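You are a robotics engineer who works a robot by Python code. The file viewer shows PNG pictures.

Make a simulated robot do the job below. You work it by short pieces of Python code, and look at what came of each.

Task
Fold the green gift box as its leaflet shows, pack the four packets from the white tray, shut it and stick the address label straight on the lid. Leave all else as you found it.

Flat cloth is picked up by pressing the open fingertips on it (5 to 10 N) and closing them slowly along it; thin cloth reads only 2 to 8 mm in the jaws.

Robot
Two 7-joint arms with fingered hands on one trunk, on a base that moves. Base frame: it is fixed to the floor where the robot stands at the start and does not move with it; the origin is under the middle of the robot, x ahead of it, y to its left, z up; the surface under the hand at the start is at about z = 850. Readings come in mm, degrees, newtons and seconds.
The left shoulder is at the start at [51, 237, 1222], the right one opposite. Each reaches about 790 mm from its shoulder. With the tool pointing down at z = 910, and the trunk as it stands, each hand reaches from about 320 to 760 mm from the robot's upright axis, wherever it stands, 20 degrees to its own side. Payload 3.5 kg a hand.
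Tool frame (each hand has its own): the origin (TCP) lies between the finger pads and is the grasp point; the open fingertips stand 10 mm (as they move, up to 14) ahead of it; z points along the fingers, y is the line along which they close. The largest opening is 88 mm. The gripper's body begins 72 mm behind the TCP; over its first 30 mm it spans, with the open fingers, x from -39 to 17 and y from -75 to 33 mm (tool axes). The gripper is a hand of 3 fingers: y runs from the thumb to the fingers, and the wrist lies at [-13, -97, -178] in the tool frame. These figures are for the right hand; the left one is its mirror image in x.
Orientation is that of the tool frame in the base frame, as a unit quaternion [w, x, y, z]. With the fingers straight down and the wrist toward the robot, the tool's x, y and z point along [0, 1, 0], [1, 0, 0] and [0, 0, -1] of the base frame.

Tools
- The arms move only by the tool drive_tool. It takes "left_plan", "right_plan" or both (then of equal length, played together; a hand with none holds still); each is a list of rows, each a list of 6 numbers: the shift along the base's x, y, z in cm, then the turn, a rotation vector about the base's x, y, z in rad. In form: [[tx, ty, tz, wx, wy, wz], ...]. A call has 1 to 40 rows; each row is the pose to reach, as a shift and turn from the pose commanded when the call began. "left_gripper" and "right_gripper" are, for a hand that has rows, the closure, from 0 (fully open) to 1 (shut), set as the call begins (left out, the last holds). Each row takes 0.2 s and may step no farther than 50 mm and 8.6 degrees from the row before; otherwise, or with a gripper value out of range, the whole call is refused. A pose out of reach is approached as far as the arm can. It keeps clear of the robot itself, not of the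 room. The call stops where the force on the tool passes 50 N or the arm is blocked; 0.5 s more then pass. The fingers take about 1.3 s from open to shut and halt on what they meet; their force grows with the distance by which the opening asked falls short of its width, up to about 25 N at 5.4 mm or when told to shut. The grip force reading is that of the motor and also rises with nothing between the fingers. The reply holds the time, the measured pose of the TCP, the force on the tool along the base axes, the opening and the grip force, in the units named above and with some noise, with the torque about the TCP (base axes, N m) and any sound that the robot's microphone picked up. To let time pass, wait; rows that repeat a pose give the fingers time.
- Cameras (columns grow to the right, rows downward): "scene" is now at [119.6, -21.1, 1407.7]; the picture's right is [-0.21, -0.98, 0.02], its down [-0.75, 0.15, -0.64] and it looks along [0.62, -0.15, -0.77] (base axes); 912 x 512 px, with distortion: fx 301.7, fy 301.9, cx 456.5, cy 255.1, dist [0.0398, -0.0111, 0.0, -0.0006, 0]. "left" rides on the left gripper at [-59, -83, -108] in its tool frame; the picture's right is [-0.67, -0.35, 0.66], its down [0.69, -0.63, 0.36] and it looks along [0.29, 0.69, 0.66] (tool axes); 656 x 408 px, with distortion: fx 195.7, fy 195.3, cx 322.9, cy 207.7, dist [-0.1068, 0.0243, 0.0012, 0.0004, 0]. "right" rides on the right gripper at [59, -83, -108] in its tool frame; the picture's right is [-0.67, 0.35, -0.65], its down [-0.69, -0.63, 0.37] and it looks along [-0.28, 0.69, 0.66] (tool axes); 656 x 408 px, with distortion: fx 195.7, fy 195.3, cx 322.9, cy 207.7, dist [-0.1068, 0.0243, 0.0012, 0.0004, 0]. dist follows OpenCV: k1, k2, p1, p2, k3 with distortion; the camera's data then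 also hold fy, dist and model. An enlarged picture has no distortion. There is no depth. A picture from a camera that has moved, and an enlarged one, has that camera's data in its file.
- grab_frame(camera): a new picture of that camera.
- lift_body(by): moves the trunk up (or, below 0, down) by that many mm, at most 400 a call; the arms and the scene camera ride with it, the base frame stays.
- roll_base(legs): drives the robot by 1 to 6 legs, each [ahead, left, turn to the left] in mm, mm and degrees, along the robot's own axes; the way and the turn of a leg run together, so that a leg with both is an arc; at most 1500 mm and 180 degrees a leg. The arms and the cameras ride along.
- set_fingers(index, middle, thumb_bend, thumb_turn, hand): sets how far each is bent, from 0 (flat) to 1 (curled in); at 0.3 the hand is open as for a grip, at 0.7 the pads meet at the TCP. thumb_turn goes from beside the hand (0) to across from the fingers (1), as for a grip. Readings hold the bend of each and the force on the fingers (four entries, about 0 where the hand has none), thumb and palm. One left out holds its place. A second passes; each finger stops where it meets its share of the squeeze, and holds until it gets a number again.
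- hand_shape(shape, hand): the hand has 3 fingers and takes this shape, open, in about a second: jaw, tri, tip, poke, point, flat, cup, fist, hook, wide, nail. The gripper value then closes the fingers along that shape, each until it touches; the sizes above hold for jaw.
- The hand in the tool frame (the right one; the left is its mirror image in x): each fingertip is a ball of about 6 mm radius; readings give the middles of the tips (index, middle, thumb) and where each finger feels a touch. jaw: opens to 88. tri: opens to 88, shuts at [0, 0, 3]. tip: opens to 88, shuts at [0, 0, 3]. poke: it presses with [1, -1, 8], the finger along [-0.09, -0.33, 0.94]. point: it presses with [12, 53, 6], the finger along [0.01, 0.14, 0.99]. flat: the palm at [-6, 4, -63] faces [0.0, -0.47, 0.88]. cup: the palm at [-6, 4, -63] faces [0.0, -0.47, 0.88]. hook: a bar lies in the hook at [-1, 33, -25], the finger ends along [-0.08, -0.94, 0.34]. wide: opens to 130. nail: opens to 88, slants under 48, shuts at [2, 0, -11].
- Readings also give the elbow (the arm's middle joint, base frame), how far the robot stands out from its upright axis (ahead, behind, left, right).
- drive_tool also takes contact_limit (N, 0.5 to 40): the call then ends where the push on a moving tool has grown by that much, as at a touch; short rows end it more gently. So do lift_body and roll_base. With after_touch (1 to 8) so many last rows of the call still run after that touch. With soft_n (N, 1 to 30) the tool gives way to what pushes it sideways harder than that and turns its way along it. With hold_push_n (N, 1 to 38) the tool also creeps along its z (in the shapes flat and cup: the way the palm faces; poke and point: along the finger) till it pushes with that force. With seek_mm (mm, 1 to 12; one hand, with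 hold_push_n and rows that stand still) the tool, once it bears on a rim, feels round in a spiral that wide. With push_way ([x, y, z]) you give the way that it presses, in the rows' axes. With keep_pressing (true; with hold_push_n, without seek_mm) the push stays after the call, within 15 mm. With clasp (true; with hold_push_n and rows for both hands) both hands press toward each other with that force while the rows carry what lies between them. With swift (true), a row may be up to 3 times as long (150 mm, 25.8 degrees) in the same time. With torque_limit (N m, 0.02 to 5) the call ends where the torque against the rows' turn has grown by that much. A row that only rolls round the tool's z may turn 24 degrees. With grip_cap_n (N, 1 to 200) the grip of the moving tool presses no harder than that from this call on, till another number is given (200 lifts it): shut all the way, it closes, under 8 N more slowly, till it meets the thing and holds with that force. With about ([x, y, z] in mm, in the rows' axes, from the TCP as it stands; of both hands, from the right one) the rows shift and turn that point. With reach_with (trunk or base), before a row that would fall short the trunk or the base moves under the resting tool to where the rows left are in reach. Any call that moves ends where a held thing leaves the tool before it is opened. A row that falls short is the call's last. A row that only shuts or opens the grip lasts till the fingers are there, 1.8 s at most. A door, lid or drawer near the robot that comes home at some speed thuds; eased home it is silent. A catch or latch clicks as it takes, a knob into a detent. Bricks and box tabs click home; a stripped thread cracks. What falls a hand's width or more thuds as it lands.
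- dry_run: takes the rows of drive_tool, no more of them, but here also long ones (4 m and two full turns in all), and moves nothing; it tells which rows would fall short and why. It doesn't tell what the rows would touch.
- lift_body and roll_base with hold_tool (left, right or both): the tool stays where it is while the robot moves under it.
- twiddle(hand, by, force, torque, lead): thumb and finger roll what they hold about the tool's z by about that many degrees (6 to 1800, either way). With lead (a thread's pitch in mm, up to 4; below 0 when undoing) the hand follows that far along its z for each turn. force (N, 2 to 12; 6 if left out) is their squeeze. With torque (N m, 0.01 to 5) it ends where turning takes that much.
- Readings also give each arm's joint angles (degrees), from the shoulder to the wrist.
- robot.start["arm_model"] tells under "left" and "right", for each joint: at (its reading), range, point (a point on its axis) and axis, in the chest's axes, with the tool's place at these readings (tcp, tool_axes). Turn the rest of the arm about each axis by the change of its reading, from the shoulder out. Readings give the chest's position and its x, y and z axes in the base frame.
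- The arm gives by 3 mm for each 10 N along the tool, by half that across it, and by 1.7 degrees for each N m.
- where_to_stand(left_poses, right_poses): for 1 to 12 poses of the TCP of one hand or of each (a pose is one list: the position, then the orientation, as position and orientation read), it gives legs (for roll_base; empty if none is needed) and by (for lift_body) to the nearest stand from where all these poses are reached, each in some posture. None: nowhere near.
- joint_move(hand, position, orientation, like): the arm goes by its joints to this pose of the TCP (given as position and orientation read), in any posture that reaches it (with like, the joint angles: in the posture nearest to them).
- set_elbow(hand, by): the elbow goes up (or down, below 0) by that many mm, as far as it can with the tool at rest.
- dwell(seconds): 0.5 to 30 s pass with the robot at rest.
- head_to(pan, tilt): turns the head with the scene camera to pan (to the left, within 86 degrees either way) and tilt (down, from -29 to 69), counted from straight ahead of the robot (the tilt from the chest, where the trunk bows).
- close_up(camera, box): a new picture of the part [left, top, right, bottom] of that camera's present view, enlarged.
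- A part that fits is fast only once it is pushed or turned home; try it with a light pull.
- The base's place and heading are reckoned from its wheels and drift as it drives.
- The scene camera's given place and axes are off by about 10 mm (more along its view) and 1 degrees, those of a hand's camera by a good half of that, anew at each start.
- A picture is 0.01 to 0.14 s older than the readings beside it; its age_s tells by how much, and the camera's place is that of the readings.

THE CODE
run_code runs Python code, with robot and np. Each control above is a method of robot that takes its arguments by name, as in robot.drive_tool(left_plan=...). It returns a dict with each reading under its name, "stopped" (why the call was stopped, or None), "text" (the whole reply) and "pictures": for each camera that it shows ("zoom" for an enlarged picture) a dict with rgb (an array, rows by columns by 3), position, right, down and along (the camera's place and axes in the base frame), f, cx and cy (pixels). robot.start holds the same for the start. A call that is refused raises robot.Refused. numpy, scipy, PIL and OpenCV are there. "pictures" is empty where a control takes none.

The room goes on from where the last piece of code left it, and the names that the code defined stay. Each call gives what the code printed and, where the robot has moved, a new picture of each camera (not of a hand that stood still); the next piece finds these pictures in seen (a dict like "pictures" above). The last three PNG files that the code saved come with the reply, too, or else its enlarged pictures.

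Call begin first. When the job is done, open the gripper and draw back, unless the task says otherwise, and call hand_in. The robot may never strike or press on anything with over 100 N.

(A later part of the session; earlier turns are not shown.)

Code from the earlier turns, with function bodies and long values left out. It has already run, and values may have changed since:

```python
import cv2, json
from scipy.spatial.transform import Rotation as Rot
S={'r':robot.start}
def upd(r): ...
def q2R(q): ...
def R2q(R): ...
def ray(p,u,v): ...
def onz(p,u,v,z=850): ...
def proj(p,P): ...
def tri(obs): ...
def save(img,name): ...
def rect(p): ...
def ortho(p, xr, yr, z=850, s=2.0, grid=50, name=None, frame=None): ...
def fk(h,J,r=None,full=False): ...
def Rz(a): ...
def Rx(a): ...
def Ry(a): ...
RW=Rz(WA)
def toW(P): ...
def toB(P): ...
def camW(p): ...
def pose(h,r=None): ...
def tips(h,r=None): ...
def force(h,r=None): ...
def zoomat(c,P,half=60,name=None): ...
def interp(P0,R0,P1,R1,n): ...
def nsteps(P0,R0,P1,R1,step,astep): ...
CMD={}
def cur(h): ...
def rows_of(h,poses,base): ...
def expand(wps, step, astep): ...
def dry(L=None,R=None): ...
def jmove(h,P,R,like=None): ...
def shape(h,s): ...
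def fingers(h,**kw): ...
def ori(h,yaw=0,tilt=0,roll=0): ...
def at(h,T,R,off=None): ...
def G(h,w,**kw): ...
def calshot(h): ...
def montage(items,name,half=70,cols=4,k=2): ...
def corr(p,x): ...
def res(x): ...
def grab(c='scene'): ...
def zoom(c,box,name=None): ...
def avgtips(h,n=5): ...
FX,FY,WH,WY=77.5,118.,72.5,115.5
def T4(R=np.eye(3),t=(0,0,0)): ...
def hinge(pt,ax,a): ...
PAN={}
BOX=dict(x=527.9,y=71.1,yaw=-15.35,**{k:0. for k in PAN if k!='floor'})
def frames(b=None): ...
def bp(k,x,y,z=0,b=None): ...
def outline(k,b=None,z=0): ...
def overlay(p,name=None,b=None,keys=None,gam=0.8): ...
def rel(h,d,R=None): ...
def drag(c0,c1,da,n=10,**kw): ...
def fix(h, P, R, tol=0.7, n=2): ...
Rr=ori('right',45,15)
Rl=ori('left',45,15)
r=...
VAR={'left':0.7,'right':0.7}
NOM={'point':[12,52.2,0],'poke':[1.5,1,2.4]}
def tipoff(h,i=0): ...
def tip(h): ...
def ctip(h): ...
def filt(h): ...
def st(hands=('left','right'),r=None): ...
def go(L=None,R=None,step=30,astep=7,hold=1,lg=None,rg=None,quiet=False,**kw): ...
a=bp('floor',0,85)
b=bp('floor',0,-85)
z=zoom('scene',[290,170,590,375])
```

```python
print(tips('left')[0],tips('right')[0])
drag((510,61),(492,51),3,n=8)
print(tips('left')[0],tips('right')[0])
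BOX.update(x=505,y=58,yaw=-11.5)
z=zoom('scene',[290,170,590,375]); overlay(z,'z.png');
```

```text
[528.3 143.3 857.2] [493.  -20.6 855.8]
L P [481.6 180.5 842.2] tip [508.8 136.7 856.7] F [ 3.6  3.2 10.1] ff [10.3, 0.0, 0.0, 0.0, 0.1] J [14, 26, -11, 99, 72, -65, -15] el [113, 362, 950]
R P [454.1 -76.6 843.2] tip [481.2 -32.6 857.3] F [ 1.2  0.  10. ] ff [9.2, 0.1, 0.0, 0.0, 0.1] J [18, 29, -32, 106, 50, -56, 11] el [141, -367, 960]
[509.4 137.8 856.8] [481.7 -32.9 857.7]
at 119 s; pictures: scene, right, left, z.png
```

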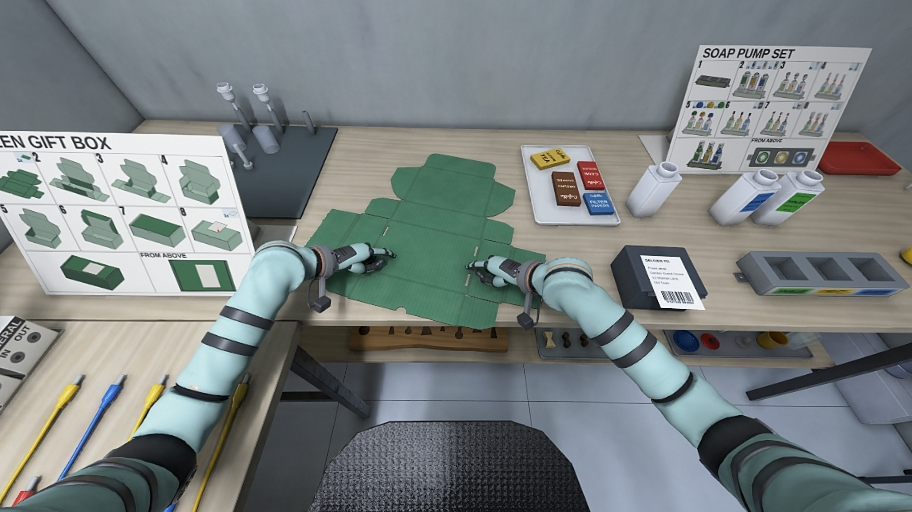

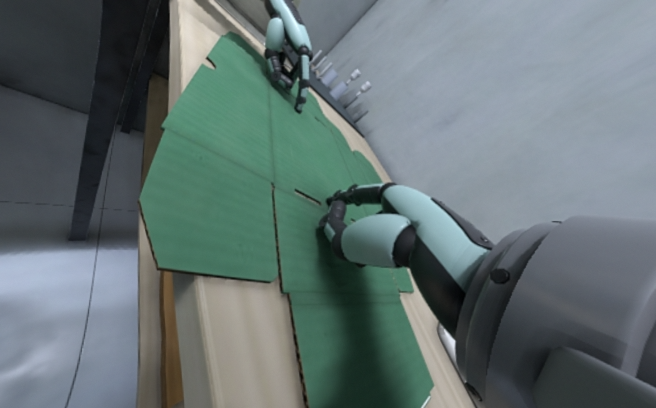

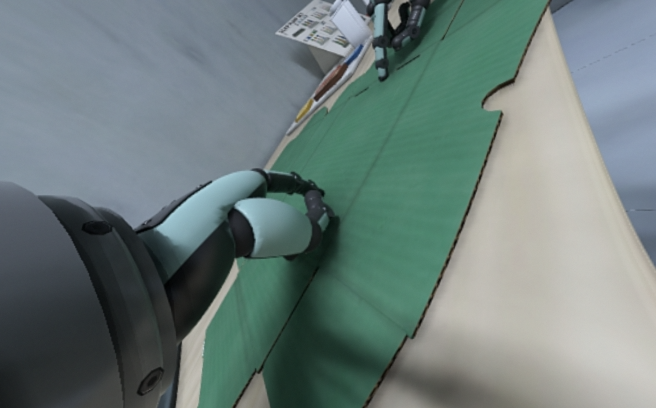

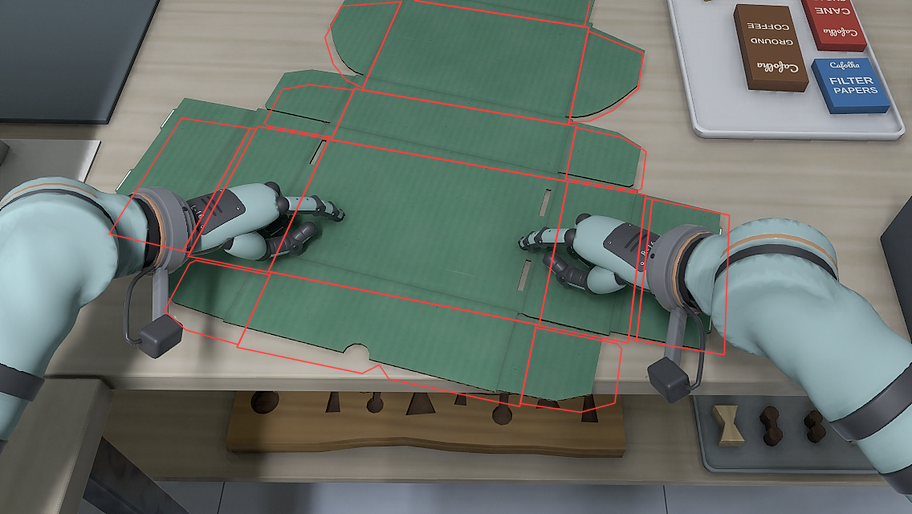

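```python
go(L=rel('left',(0,0,60)),R=rel('right',(0,0,60)),quiet=True)
go(L=at('left',(480,200,1050),Rl),R=at('right',(450,-100,1050),Rr),quiet=True)
shape('right','nail')
# tool x toward the head camera
pc=grab()['position']; T=np.array([400,-30,1130.]); ax=(pc-T)/np.linalg.norm(pc-T)
ay=np.array([0,1,-0.0]); ay=ay-ax*(ay@ax); ay/=np.linalg.norm(ay); Rv=np.array([ax,ay,np.cross(ax,ay)]).T
print(np.round(Rv,2))
dry(R=(T,Rv))
```

```text
right nail [[-0.5, 48.5, 2.4], [-6.2, -2.7, -39.8], [0.6, -44.7, 1.4]] [0.31, 0.93, 0.34, 0.97]
[[-0.7  0.1 -0.7]
 [ 0.1  1.   0. ]
 [ 0.7 -0.1 -0.7]]
every row is in reach
right fingertips at the last pose, as now bent (base frame): [[586.0, 166.0, 1126.0], [603.0, 107.0, 1154.0], [556.0, 72.0, 1132.0]]
at 124 s; pictures: scene, right, left
```

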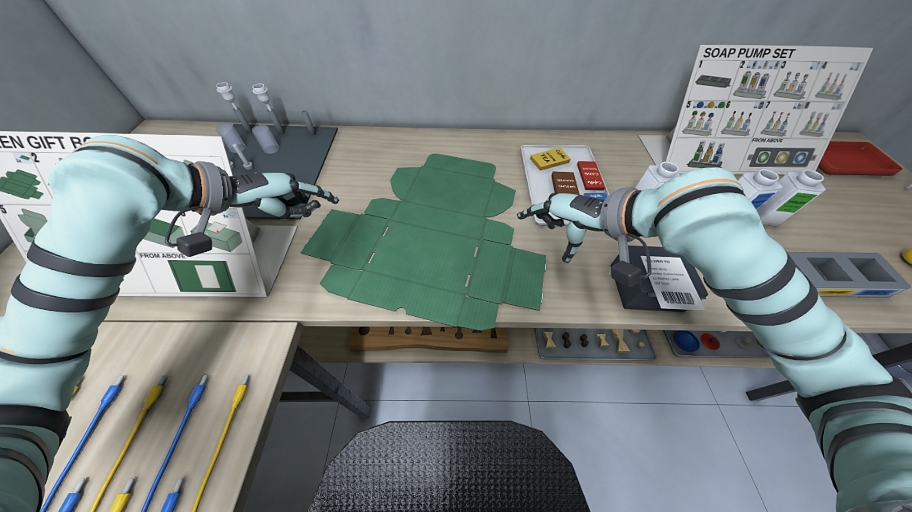

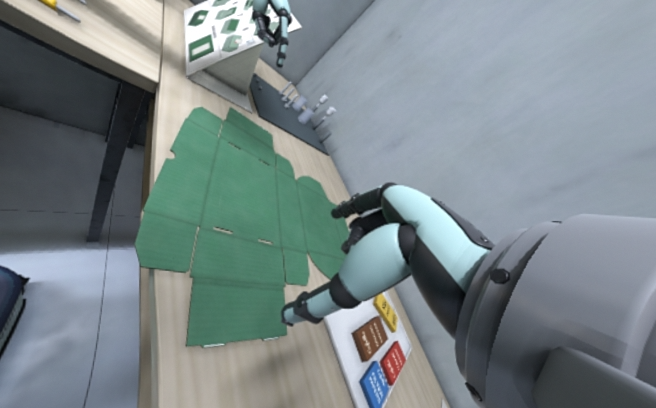

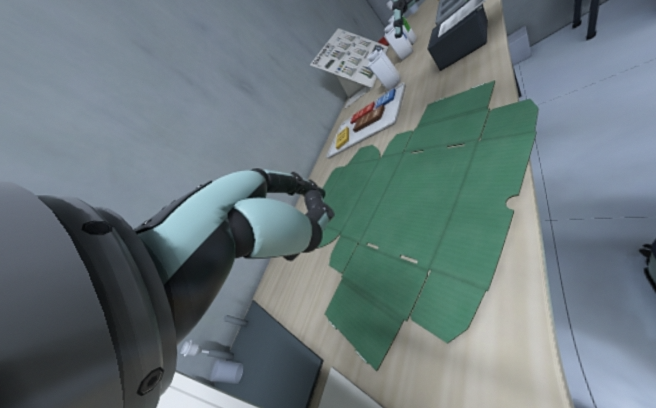

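```python
G('right',(T,Rv))
def handview(h,label,s=3.2,yr=(-75,100),zr=(-110,30),x0=3):
    P,R=cur(h); zz=zoomat('scene',P+R@np.array([0,10,-35]),half=68)
    ys=np.arange(yr[1],yr[0],-1/s); zs_=np.arange(zr[0],zr[1],1/s); Y,Z=np.meshgrid(ys,zs_)
    Q=np.stack([np.full(Y.size,x0),Y.ravel(),Z.ravel()],1)@R.T+P
    uv=proj(zz,Q).astype(np.float32)
    im=cv2.remap(zz['rgb'],uv[:,0].reshape(Y.shape),uv[:,1].reshape(Y.shape),cv2.INTER_CUBIC)
    im=(255*(im/255.)**0.7).astype(np.uint8)
    for y in range(-60,100,20):
        for z_ in range(-100,30,20): cv2.drawMarker(im,(int((yr[1]-y)*s),int((z_-zr[0])*s)),(255,0,0) if (y or z_) else (0,0,255),cv2.MARKER_CROSS,5 if (y or z_) else 12,1)
    cv2.putText(im,label,(5,20),0,0.6,(255,0,0),2); return im
ims=[]
for g in (0.3,0.5,0.7,0.9):
    r=G('right',cur('right'),rg=g,hold=5,quiet=True); print(g,r['right_grip_width'],r['right_fingertips'],r['right_bend'])
    ims.append(handview('right','nail %.1f'%g))
shape('right','poke'); upd(robot.dwell(seconds=1)); ims.append(handview('right','poke'))
shape('right','point'); upd(robot.dwell(seconds=1)); ims.append(handview('right','point'))
save(np.vstack([np.hstack(ims[:2]),np.hstack(ims[2:4]),np.hstack(ims[4:])]),'z.png')
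```

```text
R P [ 401.9  -28.7 1131.2] tip [ 403.4   19.6 1126.3] F [ 0.5 -0.4 -0.2] ff [0.0, 0.0, 0.0, 0.0, 0.0] J [73, 35, -43, 80, 161, -115, 32] el [333, -325, 1170]
0.3 61.4 [[0.1, 36.7, -2.8], [-6.8, -3.2, -39.1], [0.5, -37.8, -4.5]] [0.44, 0.93, 0.38, 1.0]
0.5 42.5 [[0.0, 27.7, -10.4], [-6.8, -3.2, -39.1], [0.1, -29.0, -11.2]] [0.57, 0.93, 0.38, 1.0]
0.7 26.5 [[0.9, 20.0, -10.7], [-6.8, -3.2, -39.1], [0.9, -20.4, -10.9]] [0.69, 0.93, 0.5, 1.0]
0.9 8.6 [[3.4, 10.7, -10.8], [-6.8, -3.2, -39.1], [2.0, -9.8, -11.0]] [0.74, 0.93, 0.5, 1.0]
right poke [[2.0, 5.1, 3.3], [-7.9, -1.8, -35.6], [10.1, 2.3, -32.2]] [0.68, 0.9, 1.0, 0.93]
right point [[11.9, 55.3, -1.3], [-7.7, -5.9, -45.2], [14.9, 28.2, -21.7]] [0.27, 0.98, 1.0, 0.64]
at 143 s; pictures: scene, right, z.png
```

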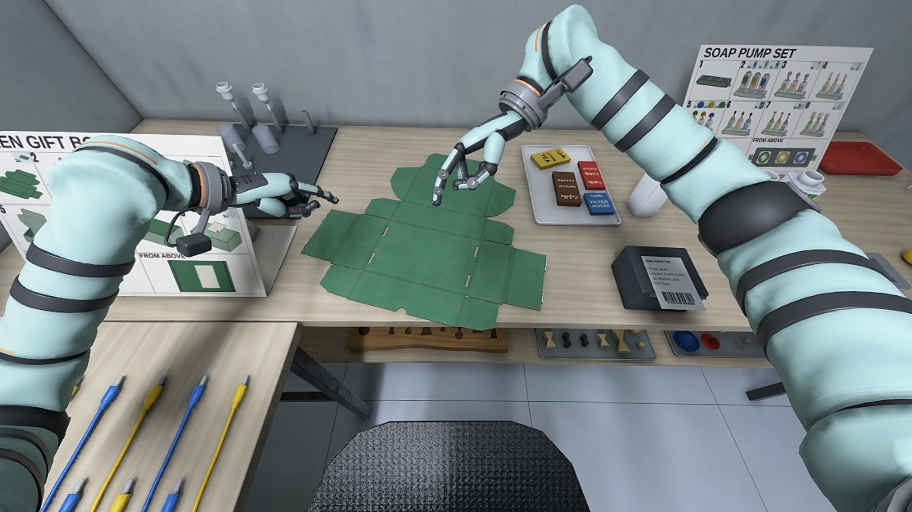

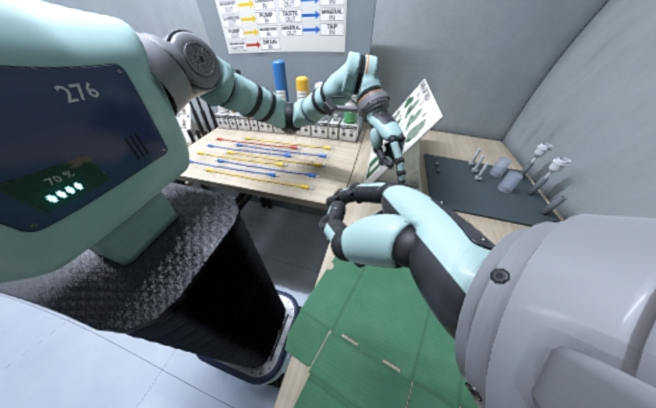

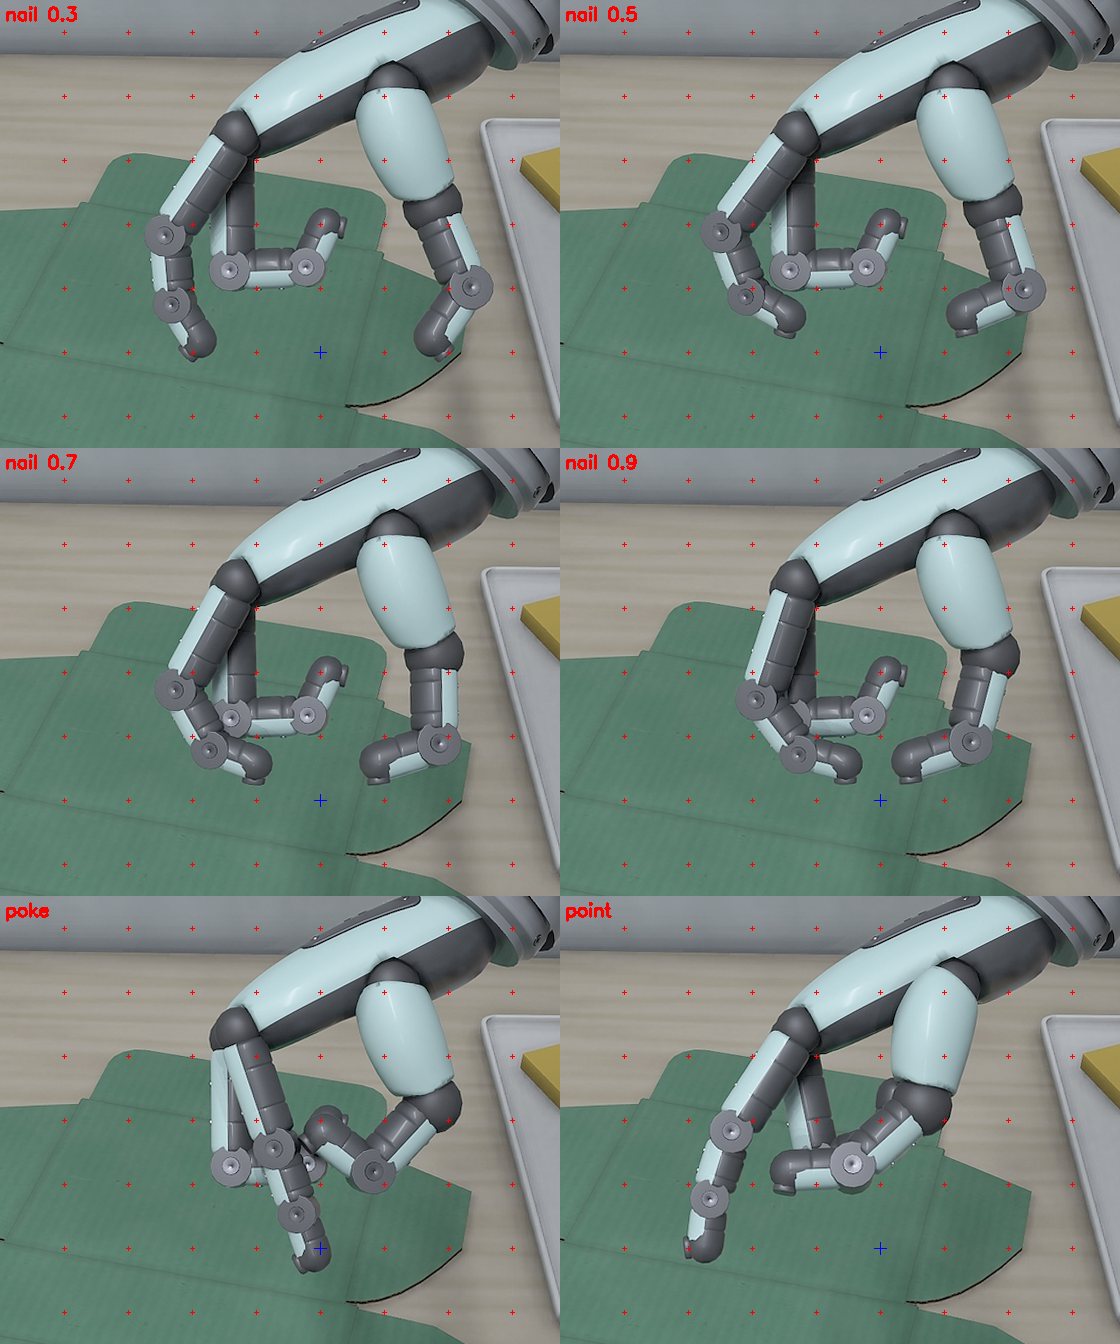

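```python
G('right',at('right',(470,-200,1060),Rr))
def masks(p):
    im=cv2.GaussianBlur(p['rgb'],(0,0),0.7).astype(float)+3; R_,G_,B_=im[...,0],im[...,1],im[...,2]
    green=(G_>1.22*R_)&(G_>1.08*B_)
    wood=(R_>G_*1.02)&(G_>B_*1.04)&(R_>55)
    return green,wood
def render(p,b,ss=1):
    H,W=p['rgb'].shape[:2]; m=np.zeros((H,W),np.uint8); Fm=frames(b)
    for k in PAN:
        for zo in (-0.8,0.8):
            o=np.array([(Fm[k]@np.array([x,y,zo,1.]))[:3] for x,y in PAN[k][3]])
            if 'dist' in p: o=np.concatenate([np.linspace(o[i],o[(i+1)%len(o)],6) for i in range(len(o))])
            if ((o-p['position'])@p['along']).min()<10: continue
            cv2.fillPoly(m,[np.round(proj(p,o)*16).astype(np.int32)],255,cv2.LINE_8,4)
    return m
def fitsil(ps,keys,b=None,sig=(8,3,1.5),verbose=True):
    b=dict(b or BOX); ps=ps if isinstance(ps,list) else [ps]
    ms=[masks(p) for p in ps]
    for sg in sig:
        def f(x):
            bb=dict(b); bb.update(zip(keys,x)); out=[]
            for p,(g,w) in zip(ps,ms):
                d=(render(p,bb)/255.-g)*(g|w)
                out.append(cv2.GaussianBlur(d.astype(np.float32),(0,0),sg)[::2,::2].ravel())
            return np.concatenate(out)
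        x=np.array([b[k] for k in keys],float); st_=np.array([sg*0.25 if k in('x','y') else sg*0.1 if k=='yaw' else sg*0.4 for k in keys])
        for it in range(6):
            r0=f(x); J=np.array([(f(x+np.eye(len(x))[i]*st_[i])-f(x-np.eye(len(x))[i]*st_[i]))/2 for i in range(len(x))]).T
            dx=-np.linalg.solve(J.T@J+np.eye(len(x))*0.05,J.T@r0); dx=np.clip(dx,-5,5); x=x+dx*st_
            if np.abs(dx).max()<0.1: break
        b.update(zip(keys,map(float,x)))
    if verbose: print({k:round(b[k],1) for k in keys})
    return b
z=zoom('scene',[280,140,590,350]); BOX.update(x=520,y=66,yaw=-14)
BOX=fitsil(z,['x','y','yaw']); overlay(z,'z.png');
```

```text
R P [ 443.8 -244.4 1047.1] tip [ 470.9 -200.2 1060.6] F [ 0.3  0.3 -0.6] ff [0.0, 0.0, 0.0, 0.0, 0.0] J [19, 56, 1, 123, 99, -81, 16] el [136, -483, 1062]
{'x': 520.2, 'y': 67.2, 'yaw': -14.3}
at 146 s; pictures: scene, right, z.png
```

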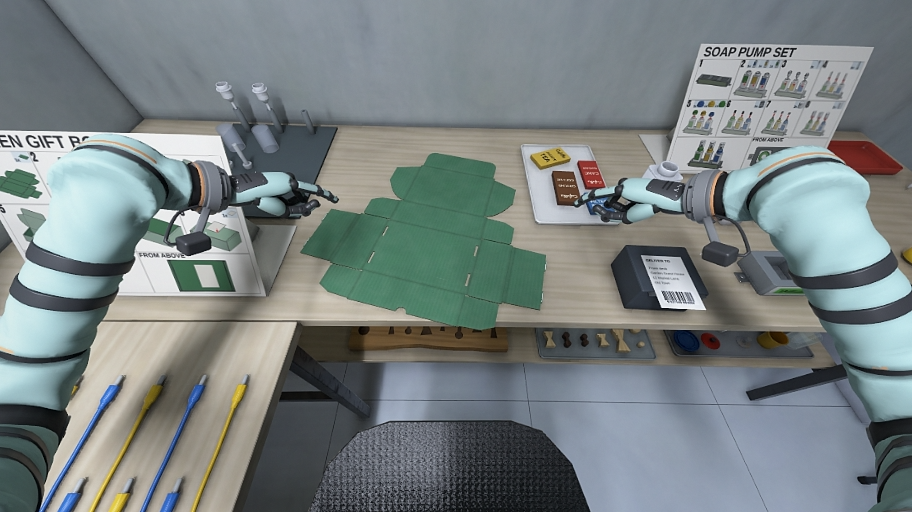

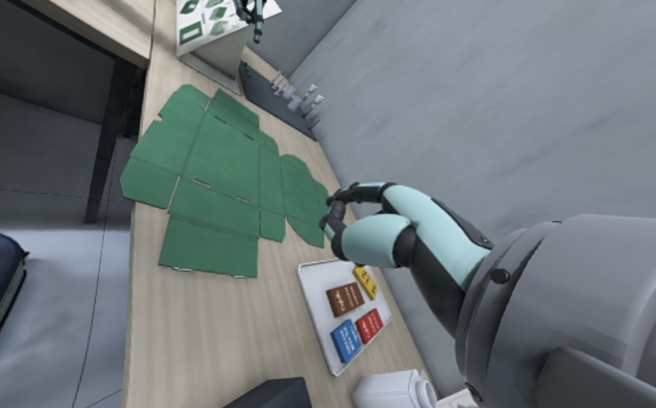

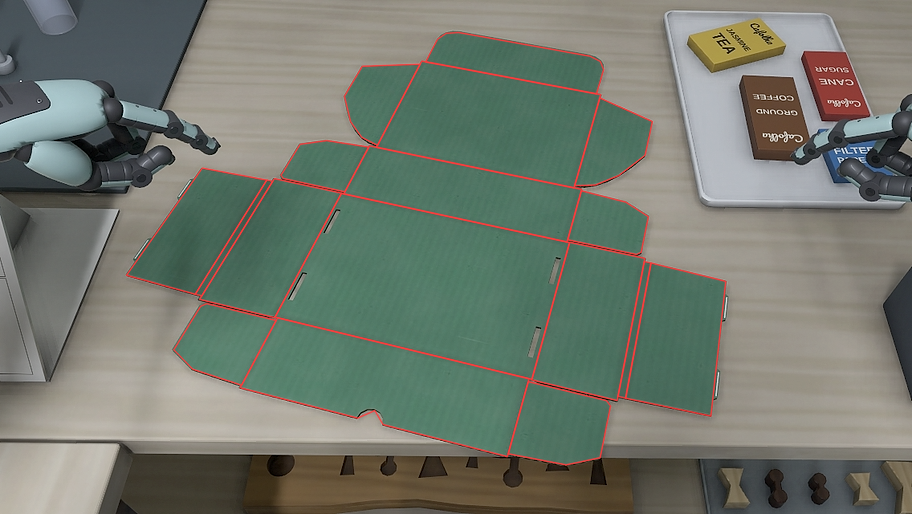

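```python
p=grab(); o,w=ray(p,229,137); LT=o+w*(385-o[1])/w[1]; LB=onz(p,267,296); print(LB,LT)
def segd(a,b,c,d):
    A=np.linspace(a,b,30); B=np.linspace(c,d,30); return np.linalg.norm(A[:,None]-B[None],axis=2).min()
def clear(h='left'):
    P,R,pts,_=fk(h,S['r'][h+'_joint angles'],full=True); pts=np.array([toW(q) for q in pts])
    if h=='left':
        d=min(min(segd(pts[i],pts[j],LB+[0,y,0],LT+[0,y,0]) for y in (0,40,80,120)) for i,j in ((3,4),(4,5),(3,5),(5,6)))
        print('leaflet clearance (axis)',round(d),'elbow',pts[3],'wrist',pts[5])
    else: print('elbow',pts[3],'wrist',pts[5])
Rl=ori('left',15,15); Rr=ori('right',25,15)
a=bp('floor',86,199); b=bp('floor',86,-199); print(a,b)
go(L=at('left',[a[0]-40,a[1]-50,950],Rl),R=at('right',[b[0],b[1],950],Rr)); clear()
go(L=at('left',[a[0],a[1],880],Rl),R=at('right',[b[0],b[1],880],Rr)); clear()
```

```text
[407.4 377.4 850. ] [ 579.3  385.  1095.4]
[652.8 238.7 851. ] [ 554.3 -146.9  851. ]
L P [566.2 212.9 939.3] tip [611.8 188.2 952.8] F [-0.2  0.   0.3] ff [0.1, 0.0, 0.0, 0.1, 0.2] J [28, 27, -11, 101, 48, -77, 31] el [186, 358, 982]
R P [ 516.3 -179.8  935.4] tip [ 557.  -147.6  948.8] F [ 0.7 -0.8 -0.4] ff [0.1, 0.0, 0.0, 0.0, 0.0] J [22, 33, -15, 112, 54, -76, 31] el [164, -387, 980]
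leaflet clearance (axis) 144 elbow [184.4 359.3 980.2] wrist [ 432.9  263.2 1087.5]
L P [606.  266.2 869.3] tip [651.6 241.6 882.8] F [ 0.6 -0.9 -0.1] ff [0.1, 0.0, 0.1, 0.1, 0.1] J [30, 29, -12, 81, 49, -57, 14] el [190, 369, 992]
R P [ 513.1 -179.9  867.5] tip [ 553.7 -147.7  880.9] F [-0.6 -1.1 -0.3] ff [0.0, 0.0, 0.0, 0.0, 0.0] J [17, 30, -18, 105, 46, -63, 22] el [134, -375, 965]
leaflet clearance (axis) 75 elbow [190.7 368.2 988.9] wrist [ 471.6  314.5 1017.4]
at 150 s; pictures: scene, right, left
```

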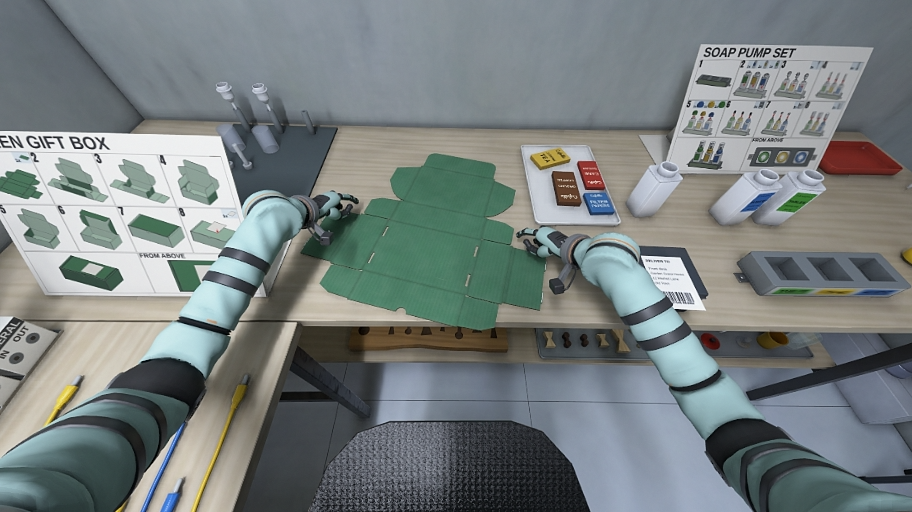

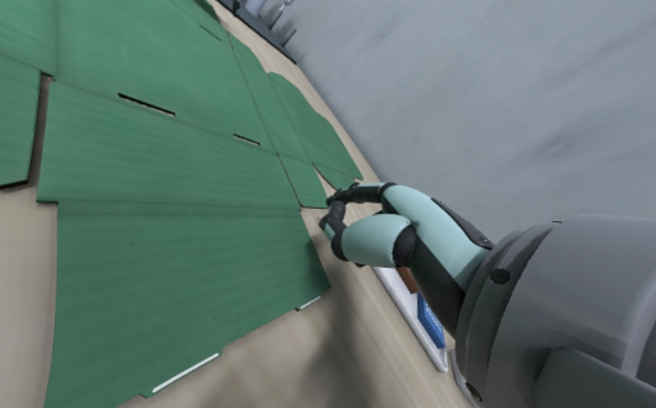

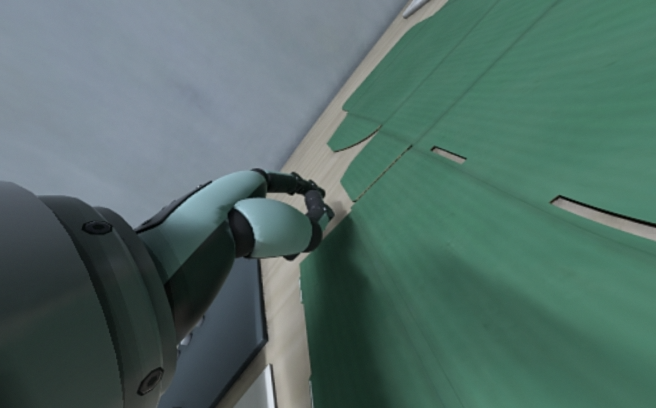

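```python
go(L=at('left',[a[0],a[1],860],Rl),R=at('right',[b[0],b[1],860],Rr),quiet=True)
go(L=at('left',[a[0],a[1],853],Rl),R=at('right',[b[0],b[1],853],Rr),step=3,hold=2)
def pushpath(b0,b1,pl,pr,zt,n):
    L=[];R_=[]
    for k in range(0,n+1):
        bb=dict(BOX); 
        for key,u,v in zip(('x','y','yaw'),b0,b1): bb[key]=u+(v-u)*k/n
        a=bp('floor',*pl,b=bb); b=bp('floor',*pr,b=bb)
        L.append(at('left',[a[0],a[1],zt],cur('left')[1])); R_.append(at('right',[b[0],b[1],zt],cur('right')[1]))
    return go(L=L,R=R_,hold=2)
pushpath((520.2,67.2,-14.3),(485,47,-8),(82,193),(82,-193),853,10)
z=zoom('scene',[280,140,590,350]); BOX.update(x=485,y=47,yaw=-8)
BOX=fitsil(z,['x','y','yaw']); overlay(z,'z.png');
```

```text
L P [607.  263.  839.1] tip [652.6 238.3 852.6] F [-0.2  0.3  2.1] ff [2.3, 0.0, 0.1, 0.0, 0.0] J [29, 28, -13, 76, 48, -50, 10] el [188, 363, 985]
R P [ 514.2 -179.9  840.2] tip [ 554.8 -147.8  854. ] F [-0.1 -0.3  1.4] ff [1.8, 0.0, 0.0, 0.0, 0.0] J [16, 28, -19, 101, 44, -57, 19] el [131, -368, 956]
L P [547.6 252.1 840.9] tip [593.3 227.8 854.6] F [1.3 0.3 3.9] ff [4.2, 0.1, 0.0, 0.0, 0.1] J [18, 27, -11, 93, 43, -57, 17] el [138, 366, 958]
R P [ 498.  -187.7  840.8] tip [ 538.5 -155.6  854.6] F [0.9 1.  2.4] ff [2.2, 0.1, 0.1, 0.1, 0.0] J [13, 30, -18, 104, 44, -57, 19] el [115, -381, 956]
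{'x': 490.1, 'y': 48.0, 'yaw': -8.5}
at 155 s; pictures: scene, right, left, z.png
```

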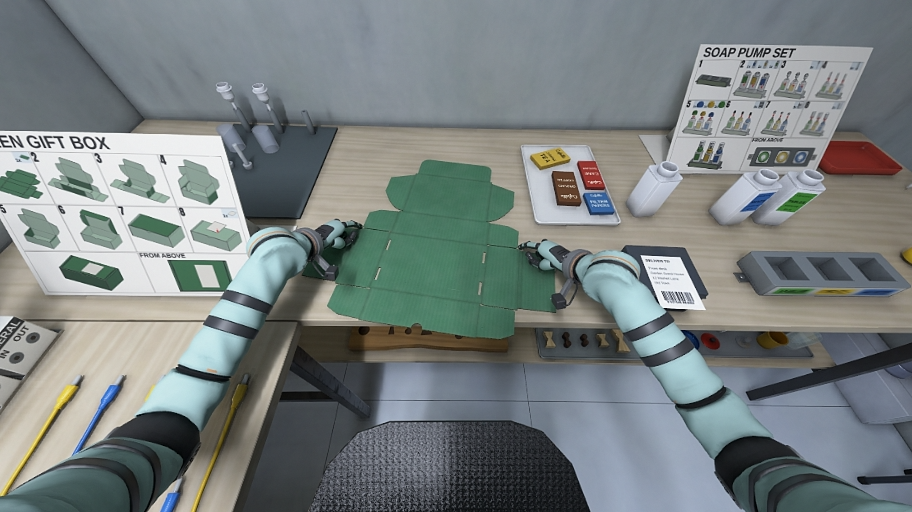

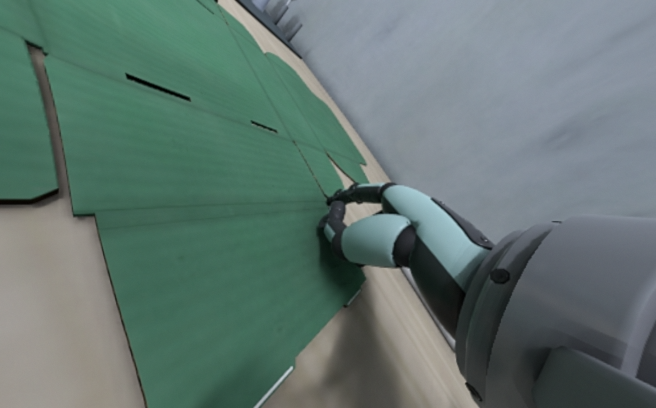

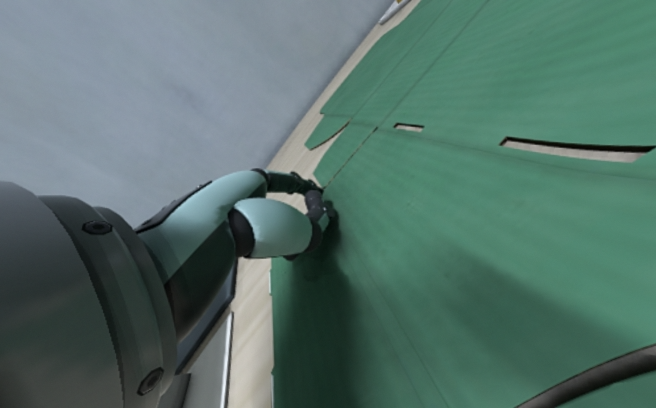

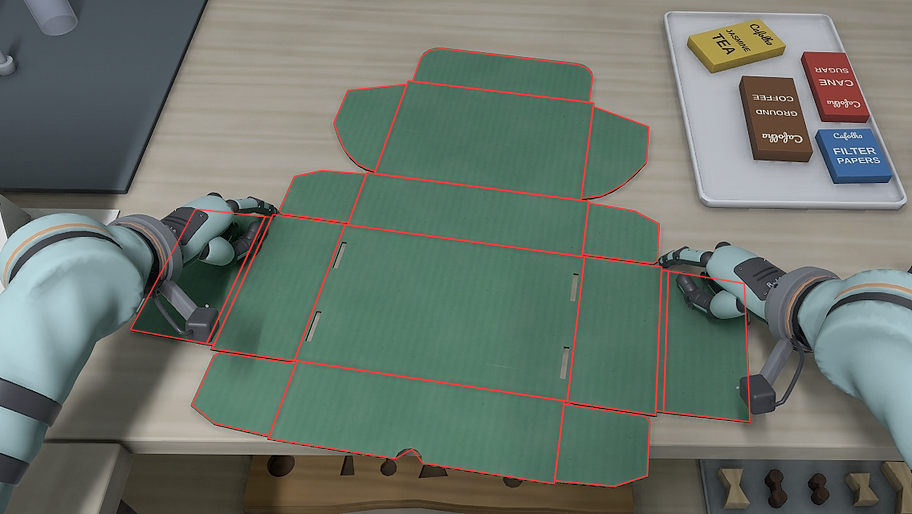

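```python
pushpath((485,47,-8),(440,19,0.3),(82,193),(82,-193),853,12)
clear()
go(L=rel('left',(8,0,40)),R=rel('right',(8,0,40)),quiet=True)
z=zoom('scene',[280,160,600,375]); BOX.update(x=445,y=20,yaw=0)
BOX=fitsil(z,['x','y','yaw']); overlay(z,'z.png');
```

```text
L P [476.3 237.7 840.4] tip [522.  213.3 854.2] F [1.6 1.4 4.7] ff [5.2, 0.0, 0.0, 0.0, 0.0] J [6, 26, -11, 109, 39, -61, 22] el [71, 366, 944]
R P [ 483.3 -207.2  839.6] tip [ 523.9 -175.1  853.4] F [ 0.8 -0.1  2.5] ff [3.3, 0.0, 0.1, 0.1, 0.0] J [10, 33, -17, 107, 46, -56, 18] el [99, -397, 960]
leaflet clearance (axis) 131 elbow [ 69.3 366.8 942.2] wrist [341.5 286.6 987.7]
{'x': 442.4, 'y': 17.5, 'yaw': -0.2}
at 159 s; pictures: scene, right, left, z.png
```

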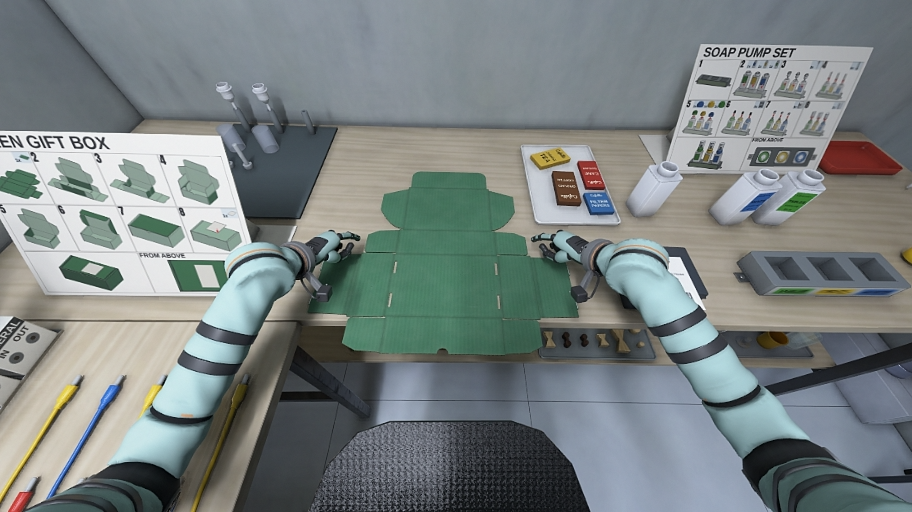

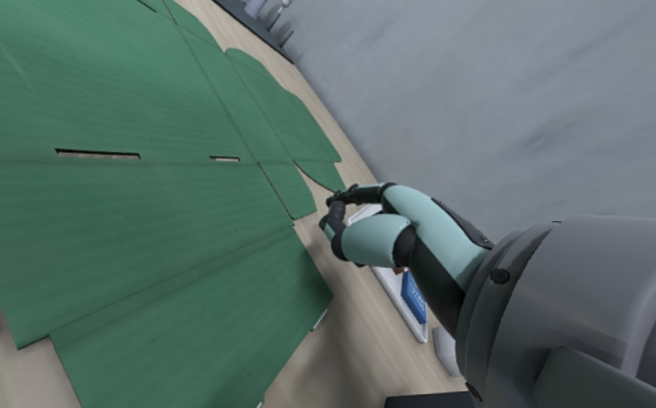

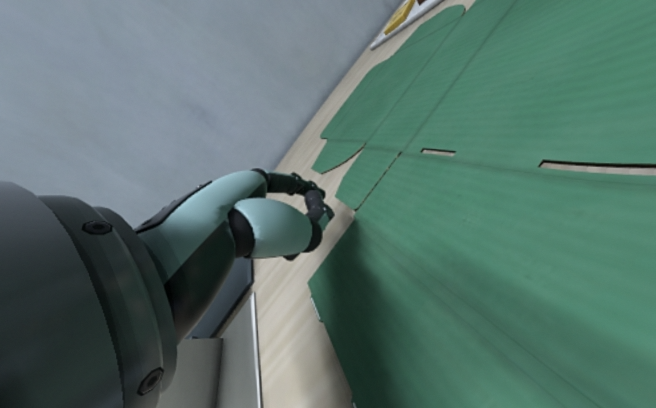

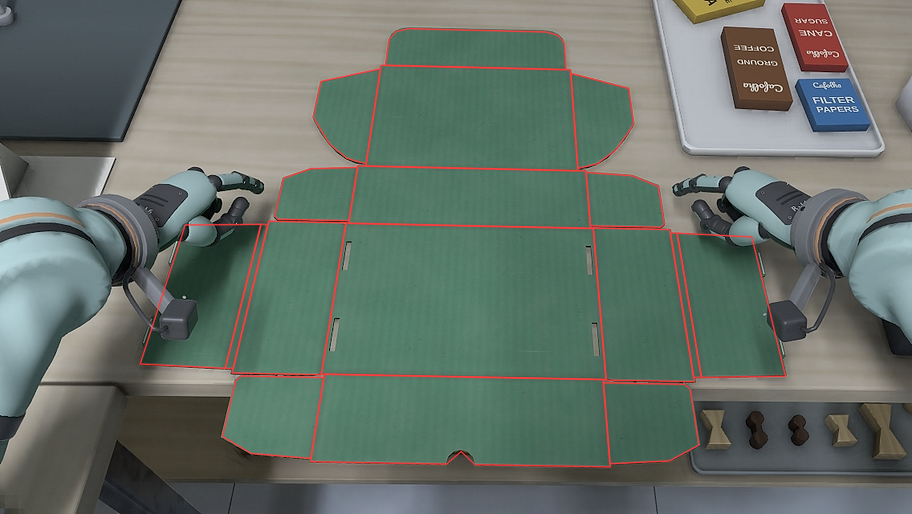

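```python
go(L=rel('left',(0,-30,80)),R=rel('right',(0,30,80)),quiet=True)
r=upd(robot.roll_base(legs=[[-70,0,0]])); CMD.clear(); print(r['robot x, y, heading'],r['stopped'])
shape('left','poke'); shape('right','nail')
r=G('right',cur('right'),rg=0.5,hold=5,quiet=True); print(r['right_fingertips'])
r=upd(robot.head_to(pan=0,tilt=48))
z=zoomat('scene',(480,20,850),half=105); BOX=fitsil(z,['x','y','yaw'])
Rl=ori('left',75,10)
a=bp('floor',5,65)
go(L=at('left',(a[0],a[1],880),Rl)); clear()
THB=np.array([0.2,-29,-11.]); 
Rr=ori('right',30,25)
dry(R=[at('right',(278,-50,900),Rr,THB),at('right',(278,-50,842),Rr,THB),at('right',(410,-50,900),Rr,THB)]);
```

```text
[123.4, 270.1, -14.4] None
left poke [[-1.4, 6.5, 4.2], [8.3, -2.0, -34.7], [-9.8, -0.1, -32.2]] [0.66, 0.89, 1.0, 0.93]
right nail [[0.4, 49.0, 1.6], [-7.6, -3.3, -41.2], [1.4, -44.8, 2.3]] [0.3, 0.94, 0.33, 0.96]
[[0.9, 28.1, -9.9], [-7.9, -3.5, -38.8], [1.6, -28.7, -11.0]]
{'x': 442.4, 'y': 18.1, 'yaw': -0.0}
L P [448.7  84.6 882.1] tip [447.6  82.9 879.9] F [-0.1 -0.   0.2] ff [0.0, 0.0, 0.0, 0.0, 0.0] J [40, 24, -24, 79, 95, -82, -26] el [165, 329, 1010]
leaflet clearance (axis) 193 elbow [ 164.   329.4 1006.2] wrist [ 423.5  211.7 1042.4]
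every row is in reach
right fingertips at the last pose, as now bent (base frame): [[626.0, 112.0, 923.0], [589.0, 93.0, 936.0], [576.0, 99.0, 900.0]]
at 171 s; pictures: scene, right, left, 214_zoom.png
```

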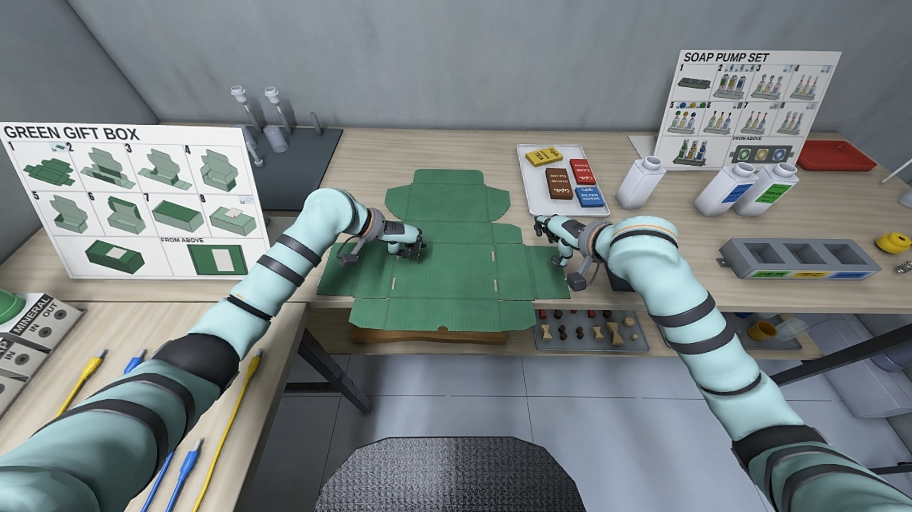

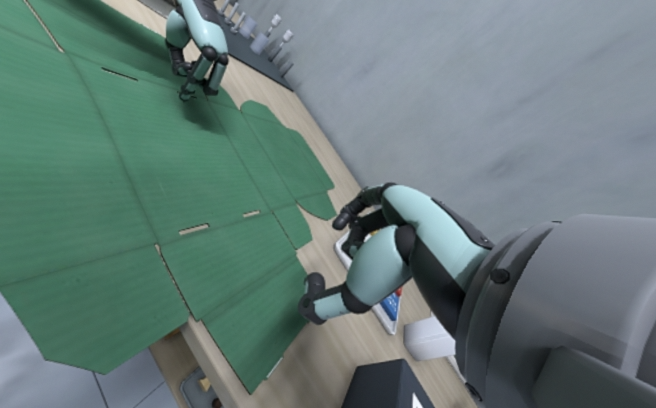

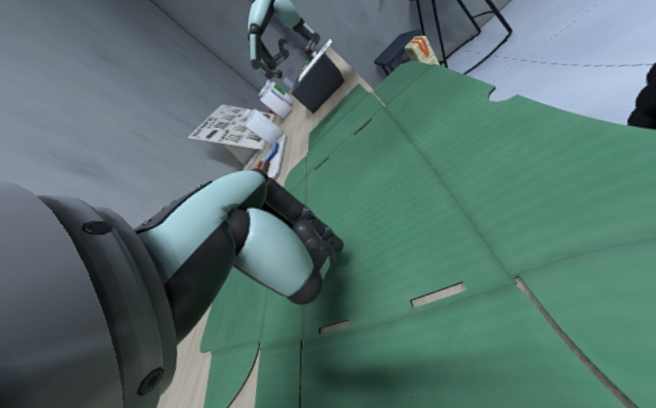

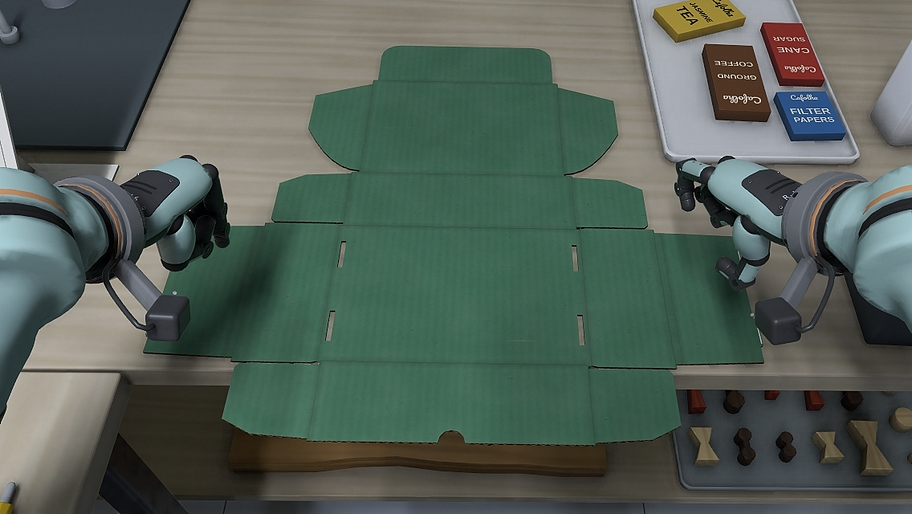

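```python
def press(h,xy,R,F=10,z0=864):
    G(h,at(h,(xy[0],xy[1],z0),R),quiet=True)
    z_=857.
    for i in range(6):
        r=G(h,at(h,(xy[0],xy[1],z_),R),step=3,hold=2,quiet=True)
        f=r[h+'_finger forces'][0]
        if f>F*0.85: break
        z_-=min(3,max(0.7,(F-f)/2.6))
    st(h); return z_
a=bp('floor',5,50); press('left',a,Rl,10)
G('right',[at('right',(330,-60,930),Rr,THB),at('right',(278,-30,900),Rr,THB)])
G('right',at('right',(278,-30,841),Rr,THB),step=15); print(tips('right')); clear('right')
```

```text
L P [447.7  69.3 861.7] tip [446.6  67.6 859.5] F [ 1.6  1.6 10.8] ff [10.8, 0.0, 0.0, 0.1, 0.0] J [39, 22, -25, 76, 92, -79, -30] el [164, 313, 1000]
R P [306.3 -14.4 901.1] tip [324.3  -3.  921.9] F [ 0.3  0.1 -0.3] ff [0.1, 0.0, 0.0, 0.0, 0.0] J [4, 15, -39, 127, 13, -67, 37] el [-14, -299, 917]
R P [304.  -12.4 841.9] tip [322.   -1.  862.7] F [ 0.2 -0.5  1. ] ff [0.0, 0.1, 0.2, 0.1, 0.0] J [1, 16, -41, 118, 4, -53, 36] el [-29, -306, 920]
[[322.   -1.  862.7]
 [291.1 -29.1 875.6]
 [276.6 -26.4 839.8]]
elbow [ -33.5 -306.2  920.6] wrist [ 167.  -105.2  964.4]
at 179 s; pictures: scene, right, left
```

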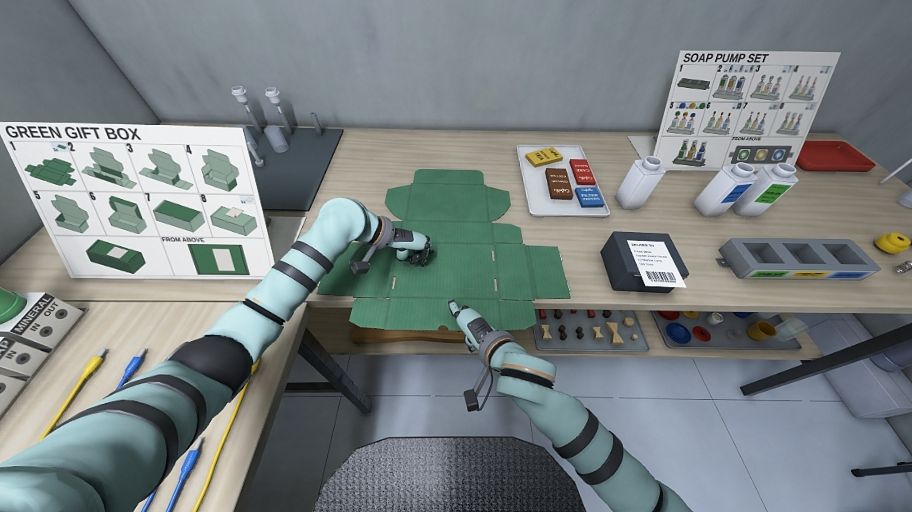

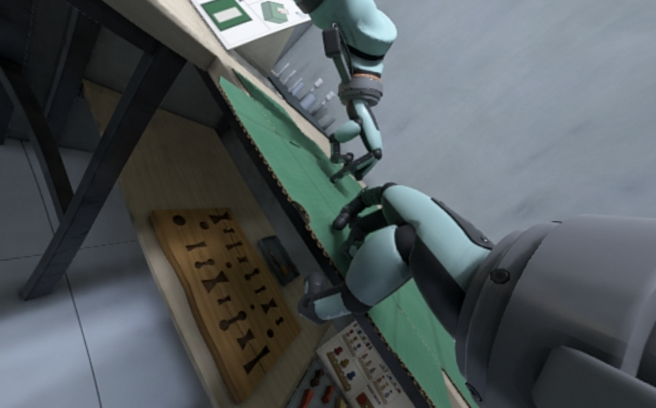

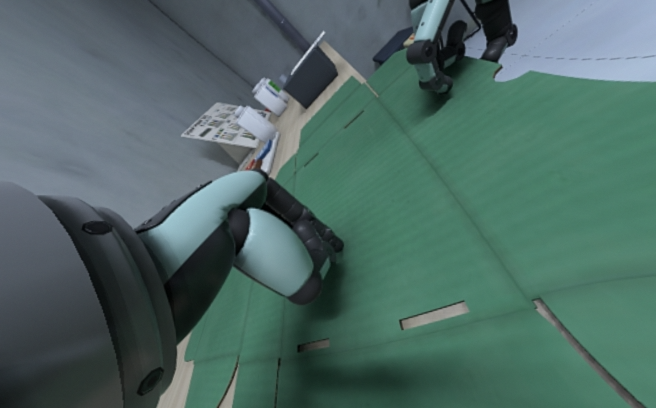

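```python
def arcpt(k,x,y,ang,off=-7,b=None):
    bb=dict(b or BOX); bb[k]=ang; return bp(k,x,y,off,bb)
d=-(FX+64)
G('right',at('right',arcpt('F',d,-48,-3),Rr,THB),step=10)
for a0,a1 in ((0,10),(10,20),(20,40),(40,60),(60,80)):
    r=G('right',[at('right',arcpt('F',d,-48,a),Rr,THB) for a in np.linspace(a0,a1,4)[1:]],hold=2,quiet=True)
    print(a1,r['right_finger forces'],np.array(r['right_mean force'])@RW,r['left_finger forces'][0])
BOX['F']=80
z=zoomat('scene',(440,20,850),half=90); overlay(z,'z.png');
```

```text
R P [328.  -15.6 842.6] tip [346.1  -4.2 863.4] F [-2.2 -0.2 -1. ] ff [0.0, 0.1, 0.0, 2.4, 0.1] J [4, 16, -40, 115, 7, -52, 36] el [-12, -308, 919]
10 [0.0, 0.0, 0.1, 0.0, 3.0, 0.0] [-0.2 -0.6 -2.8] 10.0
20 [0.0, 0.0, 0.0, 0.1, 4.0, 0.0] [-0.4 -0.5 -4.2] 11.7
40 [0.0, 0.0, 0.1, 0.0, 4.9, 0.0] [-2.  -1.9 -4.9] 13.6
60 [0.0, 0.0, 0.0, 0.0, 4.3, 0.0] [-2.6 -1.8 -4.3] 11.8
80 [0.0, 0.0, 0.1, 0.0, 3.9, 0.1] [-3.2 -1.2 -3. ] 9.1
at 188 s; pictures: scene, right, z.png
```

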